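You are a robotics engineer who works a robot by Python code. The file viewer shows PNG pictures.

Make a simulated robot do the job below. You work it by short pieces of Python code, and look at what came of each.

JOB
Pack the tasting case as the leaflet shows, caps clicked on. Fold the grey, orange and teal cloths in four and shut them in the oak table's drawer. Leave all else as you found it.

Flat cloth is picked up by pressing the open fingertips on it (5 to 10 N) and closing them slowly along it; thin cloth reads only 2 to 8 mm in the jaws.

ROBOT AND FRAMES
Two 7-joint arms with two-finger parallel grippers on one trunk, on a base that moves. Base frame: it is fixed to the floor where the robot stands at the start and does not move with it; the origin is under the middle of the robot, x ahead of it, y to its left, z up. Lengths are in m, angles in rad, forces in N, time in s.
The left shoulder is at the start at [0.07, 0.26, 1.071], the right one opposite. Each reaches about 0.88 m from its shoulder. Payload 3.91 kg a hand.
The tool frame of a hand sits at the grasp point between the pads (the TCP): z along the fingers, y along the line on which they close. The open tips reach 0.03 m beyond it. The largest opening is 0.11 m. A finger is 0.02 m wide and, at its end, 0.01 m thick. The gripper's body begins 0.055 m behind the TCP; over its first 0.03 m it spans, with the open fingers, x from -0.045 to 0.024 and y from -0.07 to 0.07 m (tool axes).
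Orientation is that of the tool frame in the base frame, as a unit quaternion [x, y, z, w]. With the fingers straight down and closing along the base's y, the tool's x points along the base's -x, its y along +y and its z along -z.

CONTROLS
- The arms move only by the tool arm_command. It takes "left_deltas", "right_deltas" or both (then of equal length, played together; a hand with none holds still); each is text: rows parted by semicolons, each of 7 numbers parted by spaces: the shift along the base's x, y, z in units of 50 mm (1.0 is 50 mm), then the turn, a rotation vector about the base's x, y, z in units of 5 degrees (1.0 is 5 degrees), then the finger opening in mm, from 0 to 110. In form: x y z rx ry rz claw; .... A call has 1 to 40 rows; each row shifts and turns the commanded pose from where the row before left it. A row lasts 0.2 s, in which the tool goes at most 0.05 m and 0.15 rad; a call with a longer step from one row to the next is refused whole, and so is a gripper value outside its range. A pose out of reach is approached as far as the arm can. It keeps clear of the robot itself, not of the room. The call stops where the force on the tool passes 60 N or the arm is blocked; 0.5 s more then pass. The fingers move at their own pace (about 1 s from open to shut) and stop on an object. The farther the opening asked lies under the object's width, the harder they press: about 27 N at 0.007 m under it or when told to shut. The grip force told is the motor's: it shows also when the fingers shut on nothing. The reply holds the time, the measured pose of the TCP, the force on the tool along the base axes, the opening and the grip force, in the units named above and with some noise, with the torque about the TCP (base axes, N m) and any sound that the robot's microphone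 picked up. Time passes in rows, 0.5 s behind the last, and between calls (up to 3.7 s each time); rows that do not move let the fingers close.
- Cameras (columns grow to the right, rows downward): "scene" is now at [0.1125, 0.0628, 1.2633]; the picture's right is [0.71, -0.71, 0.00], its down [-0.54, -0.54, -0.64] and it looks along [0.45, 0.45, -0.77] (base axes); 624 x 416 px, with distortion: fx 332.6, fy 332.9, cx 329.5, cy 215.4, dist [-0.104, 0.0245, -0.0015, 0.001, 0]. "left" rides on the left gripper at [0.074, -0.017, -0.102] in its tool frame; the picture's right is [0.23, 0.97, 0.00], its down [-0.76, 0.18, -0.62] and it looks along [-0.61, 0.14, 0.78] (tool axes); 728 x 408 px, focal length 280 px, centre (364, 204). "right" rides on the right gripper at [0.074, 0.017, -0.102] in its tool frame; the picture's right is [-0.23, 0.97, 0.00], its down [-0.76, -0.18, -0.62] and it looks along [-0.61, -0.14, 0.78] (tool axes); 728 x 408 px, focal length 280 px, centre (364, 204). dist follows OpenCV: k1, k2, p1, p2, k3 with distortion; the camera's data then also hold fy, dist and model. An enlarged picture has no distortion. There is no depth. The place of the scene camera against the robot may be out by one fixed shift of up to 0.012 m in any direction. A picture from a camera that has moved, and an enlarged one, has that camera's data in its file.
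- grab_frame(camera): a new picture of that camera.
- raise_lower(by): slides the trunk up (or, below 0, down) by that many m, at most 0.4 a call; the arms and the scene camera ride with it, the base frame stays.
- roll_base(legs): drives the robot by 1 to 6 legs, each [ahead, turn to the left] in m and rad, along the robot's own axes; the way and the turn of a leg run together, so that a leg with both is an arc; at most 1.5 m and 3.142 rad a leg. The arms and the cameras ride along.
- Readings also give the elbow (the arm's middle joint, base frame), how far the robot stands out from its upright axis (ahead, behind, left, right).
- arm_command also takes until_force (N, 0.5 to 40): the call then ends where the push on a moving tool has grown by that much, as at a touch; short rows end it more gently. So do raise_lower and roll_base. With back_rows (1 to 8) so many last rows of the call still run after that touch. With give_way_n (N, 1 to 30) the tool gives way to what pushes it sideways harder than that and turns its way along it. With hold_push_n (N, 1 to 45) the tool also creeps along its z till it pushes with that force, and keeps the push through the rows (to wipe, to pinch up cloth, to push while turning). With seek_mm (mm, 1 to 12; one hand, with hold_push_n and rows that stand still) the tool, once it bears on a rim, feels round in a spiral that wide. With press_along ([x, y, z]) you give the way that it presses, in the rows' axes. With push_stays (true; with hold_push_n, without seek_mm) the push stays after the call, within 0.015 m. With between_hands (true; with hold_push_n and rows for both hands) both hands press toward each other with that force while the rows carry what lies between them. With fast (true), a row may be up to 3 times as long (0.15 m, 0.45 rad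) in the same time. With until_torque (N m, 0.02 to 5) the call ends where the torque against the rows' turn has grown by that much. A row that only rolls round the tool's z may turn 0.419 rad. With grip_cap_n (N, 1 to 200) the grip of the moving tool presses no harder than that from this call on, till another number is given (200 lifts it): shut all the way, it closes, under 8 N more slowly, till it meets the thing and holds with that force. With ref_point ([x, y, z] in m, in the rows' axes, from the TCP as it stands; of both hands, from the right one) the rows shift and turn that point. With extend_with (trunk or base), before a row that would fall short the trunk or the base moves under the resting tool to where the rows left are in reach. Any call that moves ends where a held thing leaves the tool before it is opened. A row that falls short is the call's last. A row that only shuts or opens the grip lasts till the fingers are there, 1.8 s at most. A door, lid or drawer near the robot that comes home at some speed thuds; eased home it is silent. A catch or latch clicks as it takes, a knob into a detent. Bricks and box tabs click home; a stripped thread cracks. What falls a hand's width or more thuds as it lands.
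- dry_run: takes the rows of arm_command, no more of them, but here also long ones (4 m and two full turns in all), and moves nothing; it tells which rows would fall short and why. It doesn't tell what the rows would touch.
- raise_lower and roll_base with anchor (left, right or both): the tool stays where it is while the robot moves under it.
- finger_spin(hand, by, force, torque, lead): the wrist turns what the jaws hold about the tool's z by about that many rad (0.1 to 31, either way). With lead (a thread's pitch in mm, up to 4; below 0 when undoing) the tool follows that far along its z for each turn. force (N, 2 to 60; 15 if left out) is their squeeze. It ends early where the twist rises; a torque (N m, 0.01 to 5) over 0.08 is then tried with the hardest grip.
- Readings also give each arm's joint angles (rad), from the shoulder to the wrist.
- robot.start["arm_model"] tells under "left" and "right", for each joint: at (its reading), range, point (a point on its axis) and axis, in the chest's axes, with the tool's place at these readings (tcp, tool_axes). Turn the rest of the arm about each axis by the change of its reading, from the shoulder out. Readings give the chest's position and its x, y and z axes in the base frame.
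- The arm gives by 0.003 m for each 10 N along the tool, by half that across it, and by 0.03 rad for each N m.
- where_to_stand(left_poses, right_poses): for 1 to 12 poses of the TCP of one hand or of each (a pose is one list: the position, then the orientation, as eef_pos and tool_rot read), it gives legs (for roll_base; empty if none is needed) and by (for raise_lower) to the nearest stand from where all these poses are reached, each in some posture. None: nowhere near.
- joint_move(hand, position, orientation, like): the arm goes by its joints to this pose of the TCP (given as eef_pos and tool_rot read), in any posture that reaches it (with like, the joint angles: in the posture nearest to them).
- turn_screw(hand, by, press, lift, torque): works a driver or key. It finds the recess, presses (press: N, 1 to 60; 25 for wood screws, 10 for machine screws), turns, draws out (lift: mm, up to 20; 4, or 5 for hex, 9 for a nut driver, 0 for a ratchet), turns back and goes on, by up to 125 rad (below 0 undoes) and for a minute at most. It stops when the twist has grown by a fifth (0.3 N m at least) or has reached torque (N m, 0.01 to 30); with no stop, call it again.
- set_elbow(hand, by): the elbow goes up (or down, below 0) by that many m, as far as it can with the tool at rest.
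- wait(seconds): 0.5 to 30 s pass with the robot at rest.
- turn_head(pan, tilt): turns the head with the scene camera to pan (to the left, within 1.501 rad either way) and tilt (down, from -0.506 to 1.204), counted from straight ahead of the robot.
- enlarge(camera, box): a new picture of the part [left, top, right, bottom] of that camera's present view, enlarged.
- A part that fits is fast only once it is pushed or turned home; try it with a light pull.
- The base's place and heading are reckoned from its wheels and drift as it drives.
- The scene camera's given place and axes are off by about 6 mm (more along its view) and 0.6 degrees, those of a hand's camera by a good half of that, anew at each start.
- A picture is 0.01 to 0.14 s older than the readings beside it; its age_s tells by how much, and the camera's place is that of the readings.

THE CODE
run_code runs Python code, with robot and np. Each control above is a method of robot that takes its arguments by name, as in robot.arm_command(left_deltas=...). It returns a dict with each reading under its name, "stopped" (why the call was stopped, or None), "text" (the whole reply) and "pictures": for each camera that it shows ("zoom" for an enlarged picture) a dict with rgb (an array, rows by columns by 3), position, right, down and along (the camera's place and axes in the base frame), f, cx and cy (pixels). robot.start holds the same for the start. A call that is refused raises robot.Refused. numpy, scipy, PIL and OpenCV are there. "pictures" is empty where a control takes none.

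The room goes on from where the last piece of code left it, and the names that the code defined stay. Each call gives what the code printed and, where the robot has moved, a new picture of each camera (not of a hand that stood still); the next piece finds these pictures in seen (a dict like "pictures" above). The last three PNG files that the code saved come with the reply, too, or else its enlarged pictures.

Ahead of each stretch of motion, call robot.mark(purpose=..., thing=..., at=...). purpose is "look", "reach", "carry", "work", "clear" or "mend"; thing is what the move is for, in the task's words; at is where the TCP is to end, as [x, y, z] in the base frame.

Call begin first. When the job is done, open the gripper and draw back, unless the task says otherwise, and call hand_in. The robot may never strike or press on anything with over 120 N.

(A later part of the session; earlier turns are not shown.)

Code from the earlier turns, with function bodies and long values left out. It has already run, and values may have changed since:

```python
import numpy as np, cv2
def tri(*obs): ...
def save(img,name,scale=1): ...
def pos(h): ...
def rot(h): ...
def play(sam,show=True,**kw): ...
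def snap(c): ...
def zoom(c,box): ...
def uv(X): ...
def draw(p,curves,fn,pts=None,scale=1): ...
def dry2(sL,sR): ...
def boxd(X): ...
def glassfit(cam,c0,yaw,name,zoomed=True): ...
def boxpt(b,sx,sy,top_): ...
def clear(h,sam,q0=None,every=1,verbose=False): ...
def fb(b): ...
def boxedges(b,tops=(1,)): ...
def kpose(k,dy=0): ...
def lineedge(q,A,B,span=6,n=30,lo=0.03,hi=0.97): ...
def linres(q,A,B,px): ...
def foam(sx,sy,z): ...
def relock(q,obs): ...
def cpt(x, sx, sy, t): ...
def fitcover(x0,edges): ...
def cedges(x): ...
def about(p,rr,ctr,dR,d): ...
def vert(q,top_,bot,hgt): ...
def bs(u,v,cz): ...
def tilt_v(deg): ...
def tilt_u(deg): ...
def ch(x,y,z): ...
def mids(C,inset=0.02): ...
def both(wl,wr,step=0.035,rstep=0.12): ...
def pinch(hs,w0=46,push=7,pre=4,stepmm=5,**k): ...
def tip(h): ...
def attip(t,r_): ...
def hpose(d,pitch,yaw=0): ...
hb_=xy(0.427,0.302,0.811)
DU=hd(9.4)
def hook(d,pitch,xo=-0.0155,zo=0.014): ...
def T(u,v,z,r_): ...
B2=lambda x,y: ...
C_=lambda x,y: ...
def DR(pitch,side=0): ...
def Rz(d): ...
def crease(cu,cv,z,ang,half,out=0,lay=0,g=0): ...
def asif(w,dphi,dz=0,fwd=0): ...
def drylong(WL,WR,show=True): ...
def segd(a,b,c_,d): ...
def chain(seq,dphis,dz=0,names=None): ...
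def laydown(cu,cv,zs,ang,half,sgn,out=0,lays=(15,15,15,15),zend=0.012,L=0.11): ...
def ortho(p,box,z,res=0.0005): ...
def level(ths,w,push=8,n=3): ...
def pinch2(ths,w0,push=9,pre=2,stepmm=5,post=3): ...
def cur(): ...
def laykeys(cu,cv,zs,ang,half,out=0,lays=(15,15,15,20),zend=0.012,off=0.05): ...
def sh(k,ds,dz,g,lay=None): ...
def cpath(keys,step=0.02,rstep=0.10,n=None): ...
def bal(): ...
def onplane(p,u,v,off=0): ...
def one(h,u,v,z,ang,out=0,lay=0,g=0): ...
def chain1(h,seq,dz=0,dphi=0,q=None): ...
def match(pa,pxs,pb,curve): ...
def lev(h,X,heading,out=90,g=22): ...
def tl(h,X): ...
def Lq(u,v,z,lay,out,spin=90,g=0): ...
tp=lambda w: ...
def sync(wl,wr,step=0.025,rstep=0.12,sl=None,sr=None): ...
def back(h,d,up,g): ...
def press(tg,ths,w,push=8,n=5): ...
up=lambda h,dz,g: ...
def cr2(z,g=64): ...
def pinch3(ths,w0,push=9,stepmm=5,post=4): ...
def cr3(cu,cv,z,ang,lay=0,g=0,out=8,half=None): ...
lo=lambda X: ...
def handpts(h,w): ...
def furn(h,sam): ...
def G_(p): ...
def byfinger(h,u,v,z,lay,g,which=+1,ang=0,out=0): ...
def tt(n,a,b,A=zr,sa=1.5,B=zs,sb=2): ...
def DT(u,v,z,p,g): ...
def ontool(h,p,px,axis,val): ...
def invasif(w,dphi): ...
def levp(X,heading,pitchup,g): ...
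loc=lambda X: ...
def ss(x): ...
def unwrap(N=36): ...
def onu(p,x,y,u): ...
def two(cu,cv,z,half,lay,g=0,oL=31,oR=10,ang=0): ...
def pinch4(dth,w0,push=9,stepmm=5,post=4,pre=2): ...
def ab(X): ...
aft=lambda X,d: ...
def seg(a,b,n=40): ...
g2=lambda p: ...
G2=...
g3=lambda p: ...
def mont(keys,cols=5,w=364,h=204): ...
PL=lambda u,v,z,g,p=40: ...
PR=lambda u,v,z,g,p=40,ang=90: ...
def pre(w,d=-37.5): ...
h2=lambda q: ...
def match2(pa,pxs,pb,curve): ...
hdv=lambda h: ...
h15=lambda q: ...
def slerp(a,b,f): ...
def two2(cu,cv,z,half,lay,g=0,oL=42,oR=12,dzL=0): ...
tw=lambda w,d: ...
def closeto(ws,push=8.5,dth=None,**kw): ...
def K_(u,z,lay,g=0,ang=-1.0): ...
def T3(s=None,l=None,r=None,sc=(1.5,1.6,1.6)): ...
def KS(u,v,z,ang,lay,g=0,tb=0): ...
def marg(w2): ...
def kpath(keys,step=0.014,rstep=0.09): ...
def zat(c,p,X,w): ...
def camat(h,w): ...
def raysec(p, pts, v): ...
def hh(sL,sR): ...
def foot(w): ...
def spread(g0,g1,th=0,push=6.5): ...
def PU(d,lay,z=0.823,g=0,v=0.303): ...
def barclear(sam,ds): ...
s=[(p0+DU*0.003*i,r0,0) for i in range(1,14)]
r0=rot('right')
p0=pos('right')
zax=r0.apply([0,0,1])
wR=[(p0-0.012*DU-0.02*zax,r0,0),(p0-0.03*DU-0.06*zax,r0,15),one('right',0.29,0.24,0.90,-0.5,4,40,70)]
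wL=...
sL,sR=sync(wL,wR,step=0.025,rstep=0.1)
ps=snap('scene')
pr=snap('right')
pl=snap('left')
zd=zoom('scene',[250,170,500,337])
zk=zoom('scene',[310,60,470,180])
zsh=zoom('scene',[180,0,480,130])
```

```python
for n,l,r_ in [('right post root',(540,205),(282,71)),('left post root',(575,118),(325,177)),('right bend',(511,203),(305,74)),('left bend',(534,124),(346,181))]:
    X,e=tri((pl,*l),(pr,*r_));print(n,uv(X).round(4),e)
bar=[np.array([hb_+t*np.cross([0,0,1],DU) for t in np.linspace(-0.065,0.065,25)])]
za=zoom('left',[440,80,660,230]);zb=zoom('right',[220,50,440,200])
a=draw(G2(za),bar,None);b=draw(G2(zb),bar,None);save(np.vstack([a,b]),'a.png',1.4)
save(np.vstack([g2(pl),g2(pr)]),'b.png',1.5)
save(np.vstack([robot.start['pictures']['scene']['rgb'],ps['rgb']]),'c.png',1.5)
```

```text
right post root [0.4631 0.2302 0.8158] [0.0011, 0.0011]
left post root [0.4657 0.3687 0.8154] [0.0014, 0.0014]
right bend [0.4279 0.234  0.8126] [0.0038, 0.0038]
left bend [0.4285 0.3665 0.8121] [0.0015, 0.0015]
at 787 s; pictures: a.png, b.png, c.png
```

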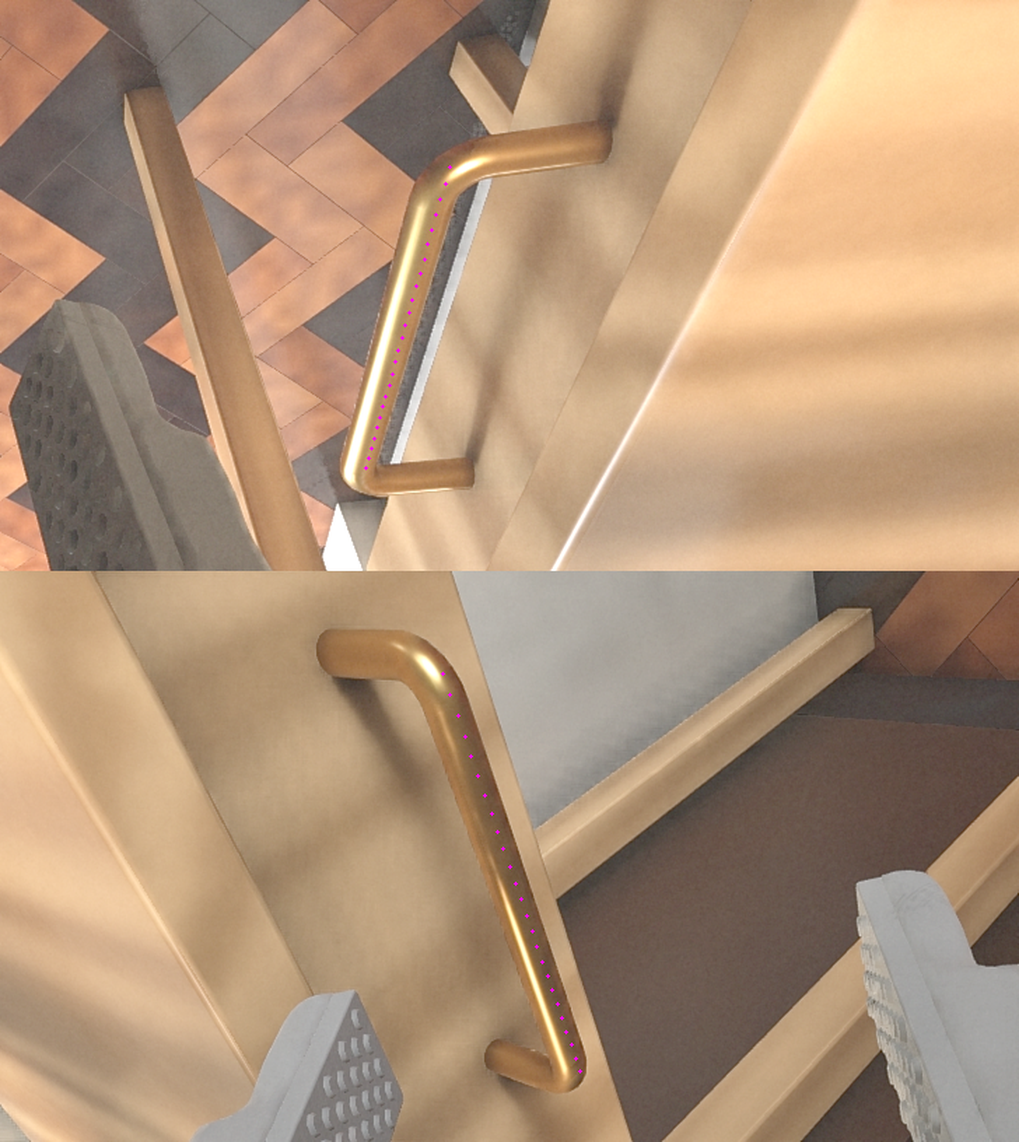

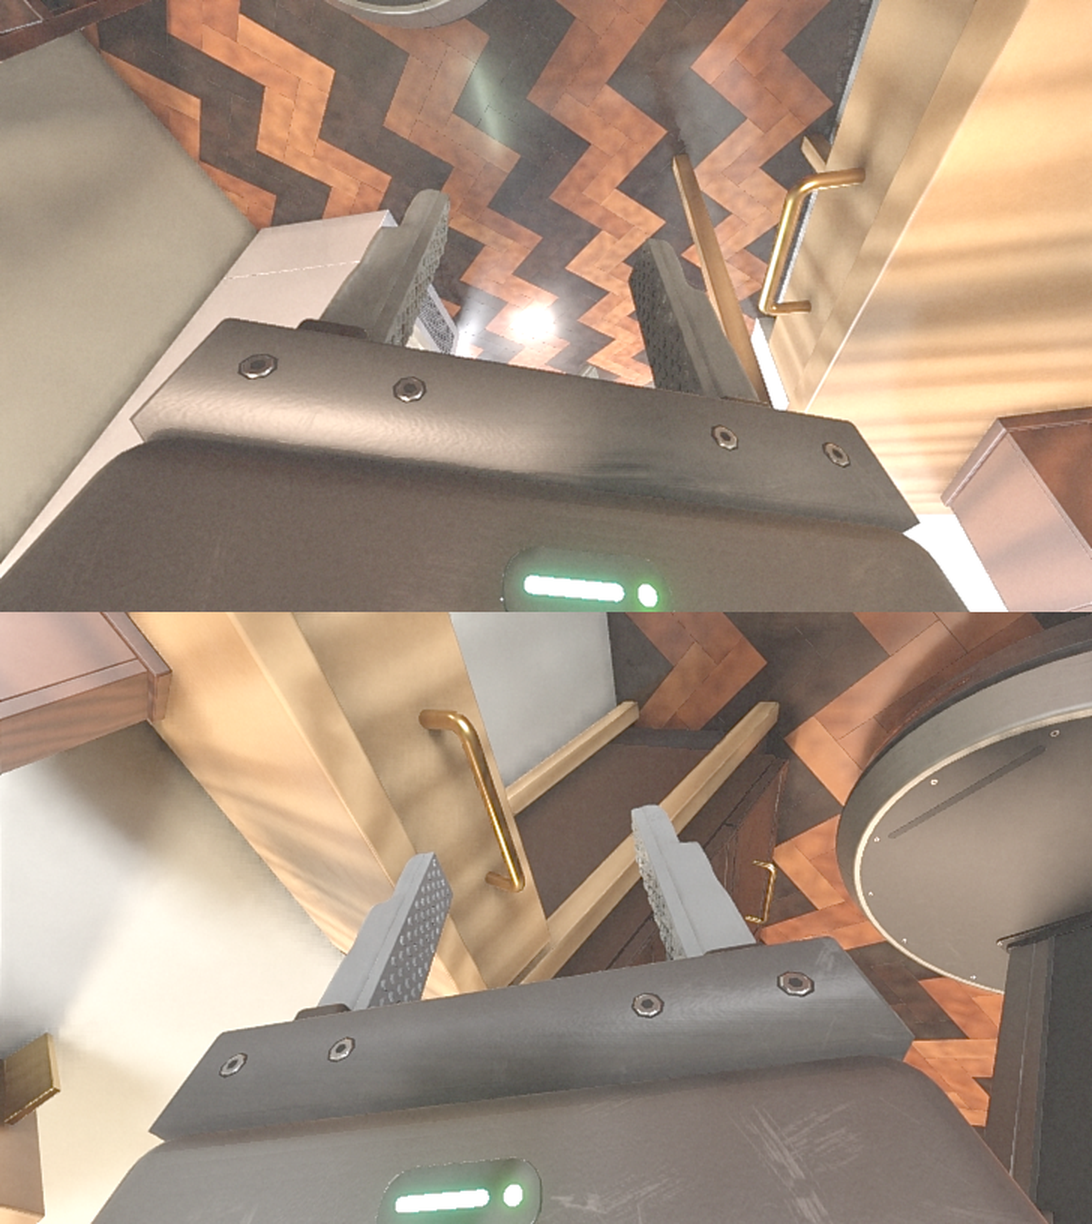

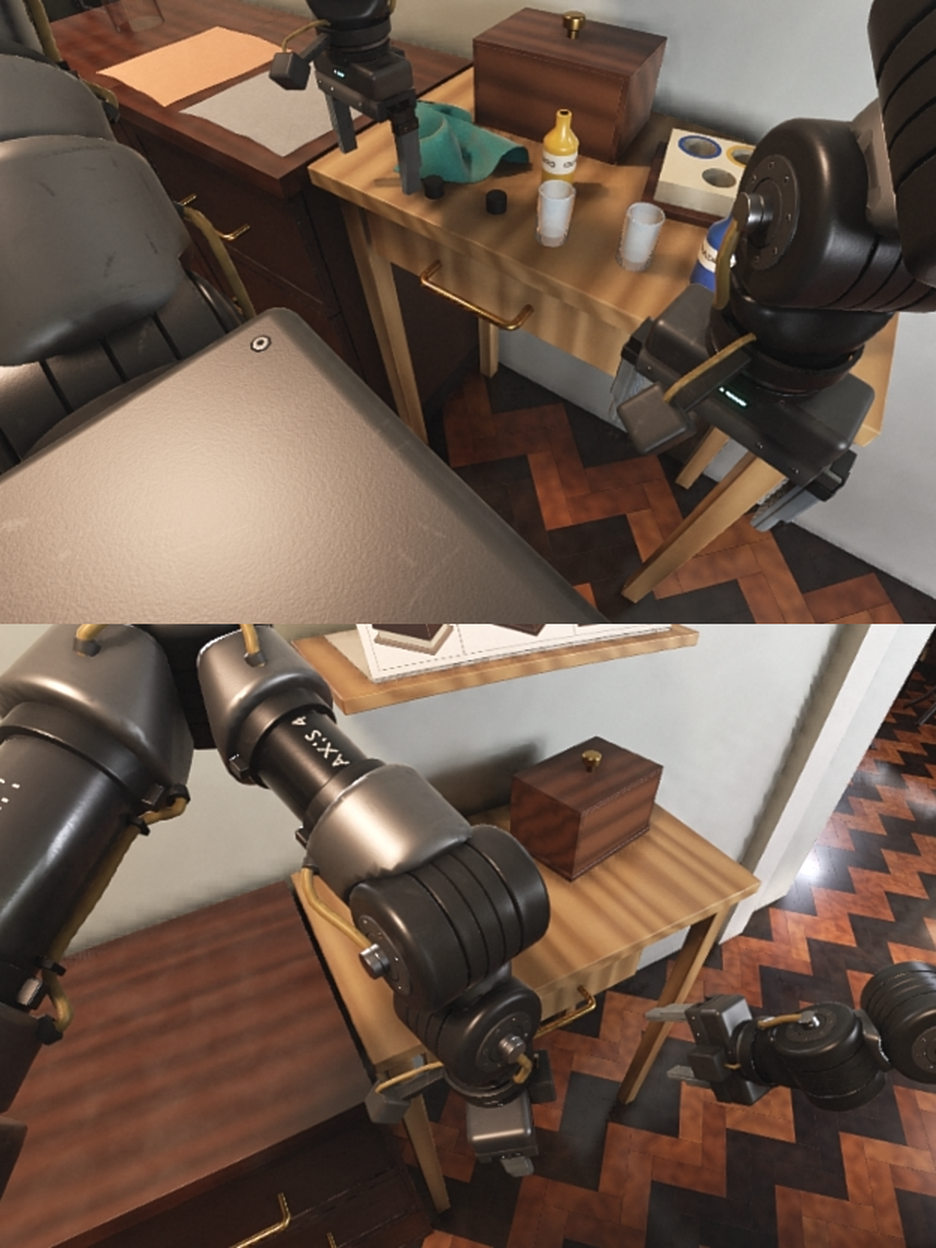

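Request:
hand_in()

```text
Handed in.
```

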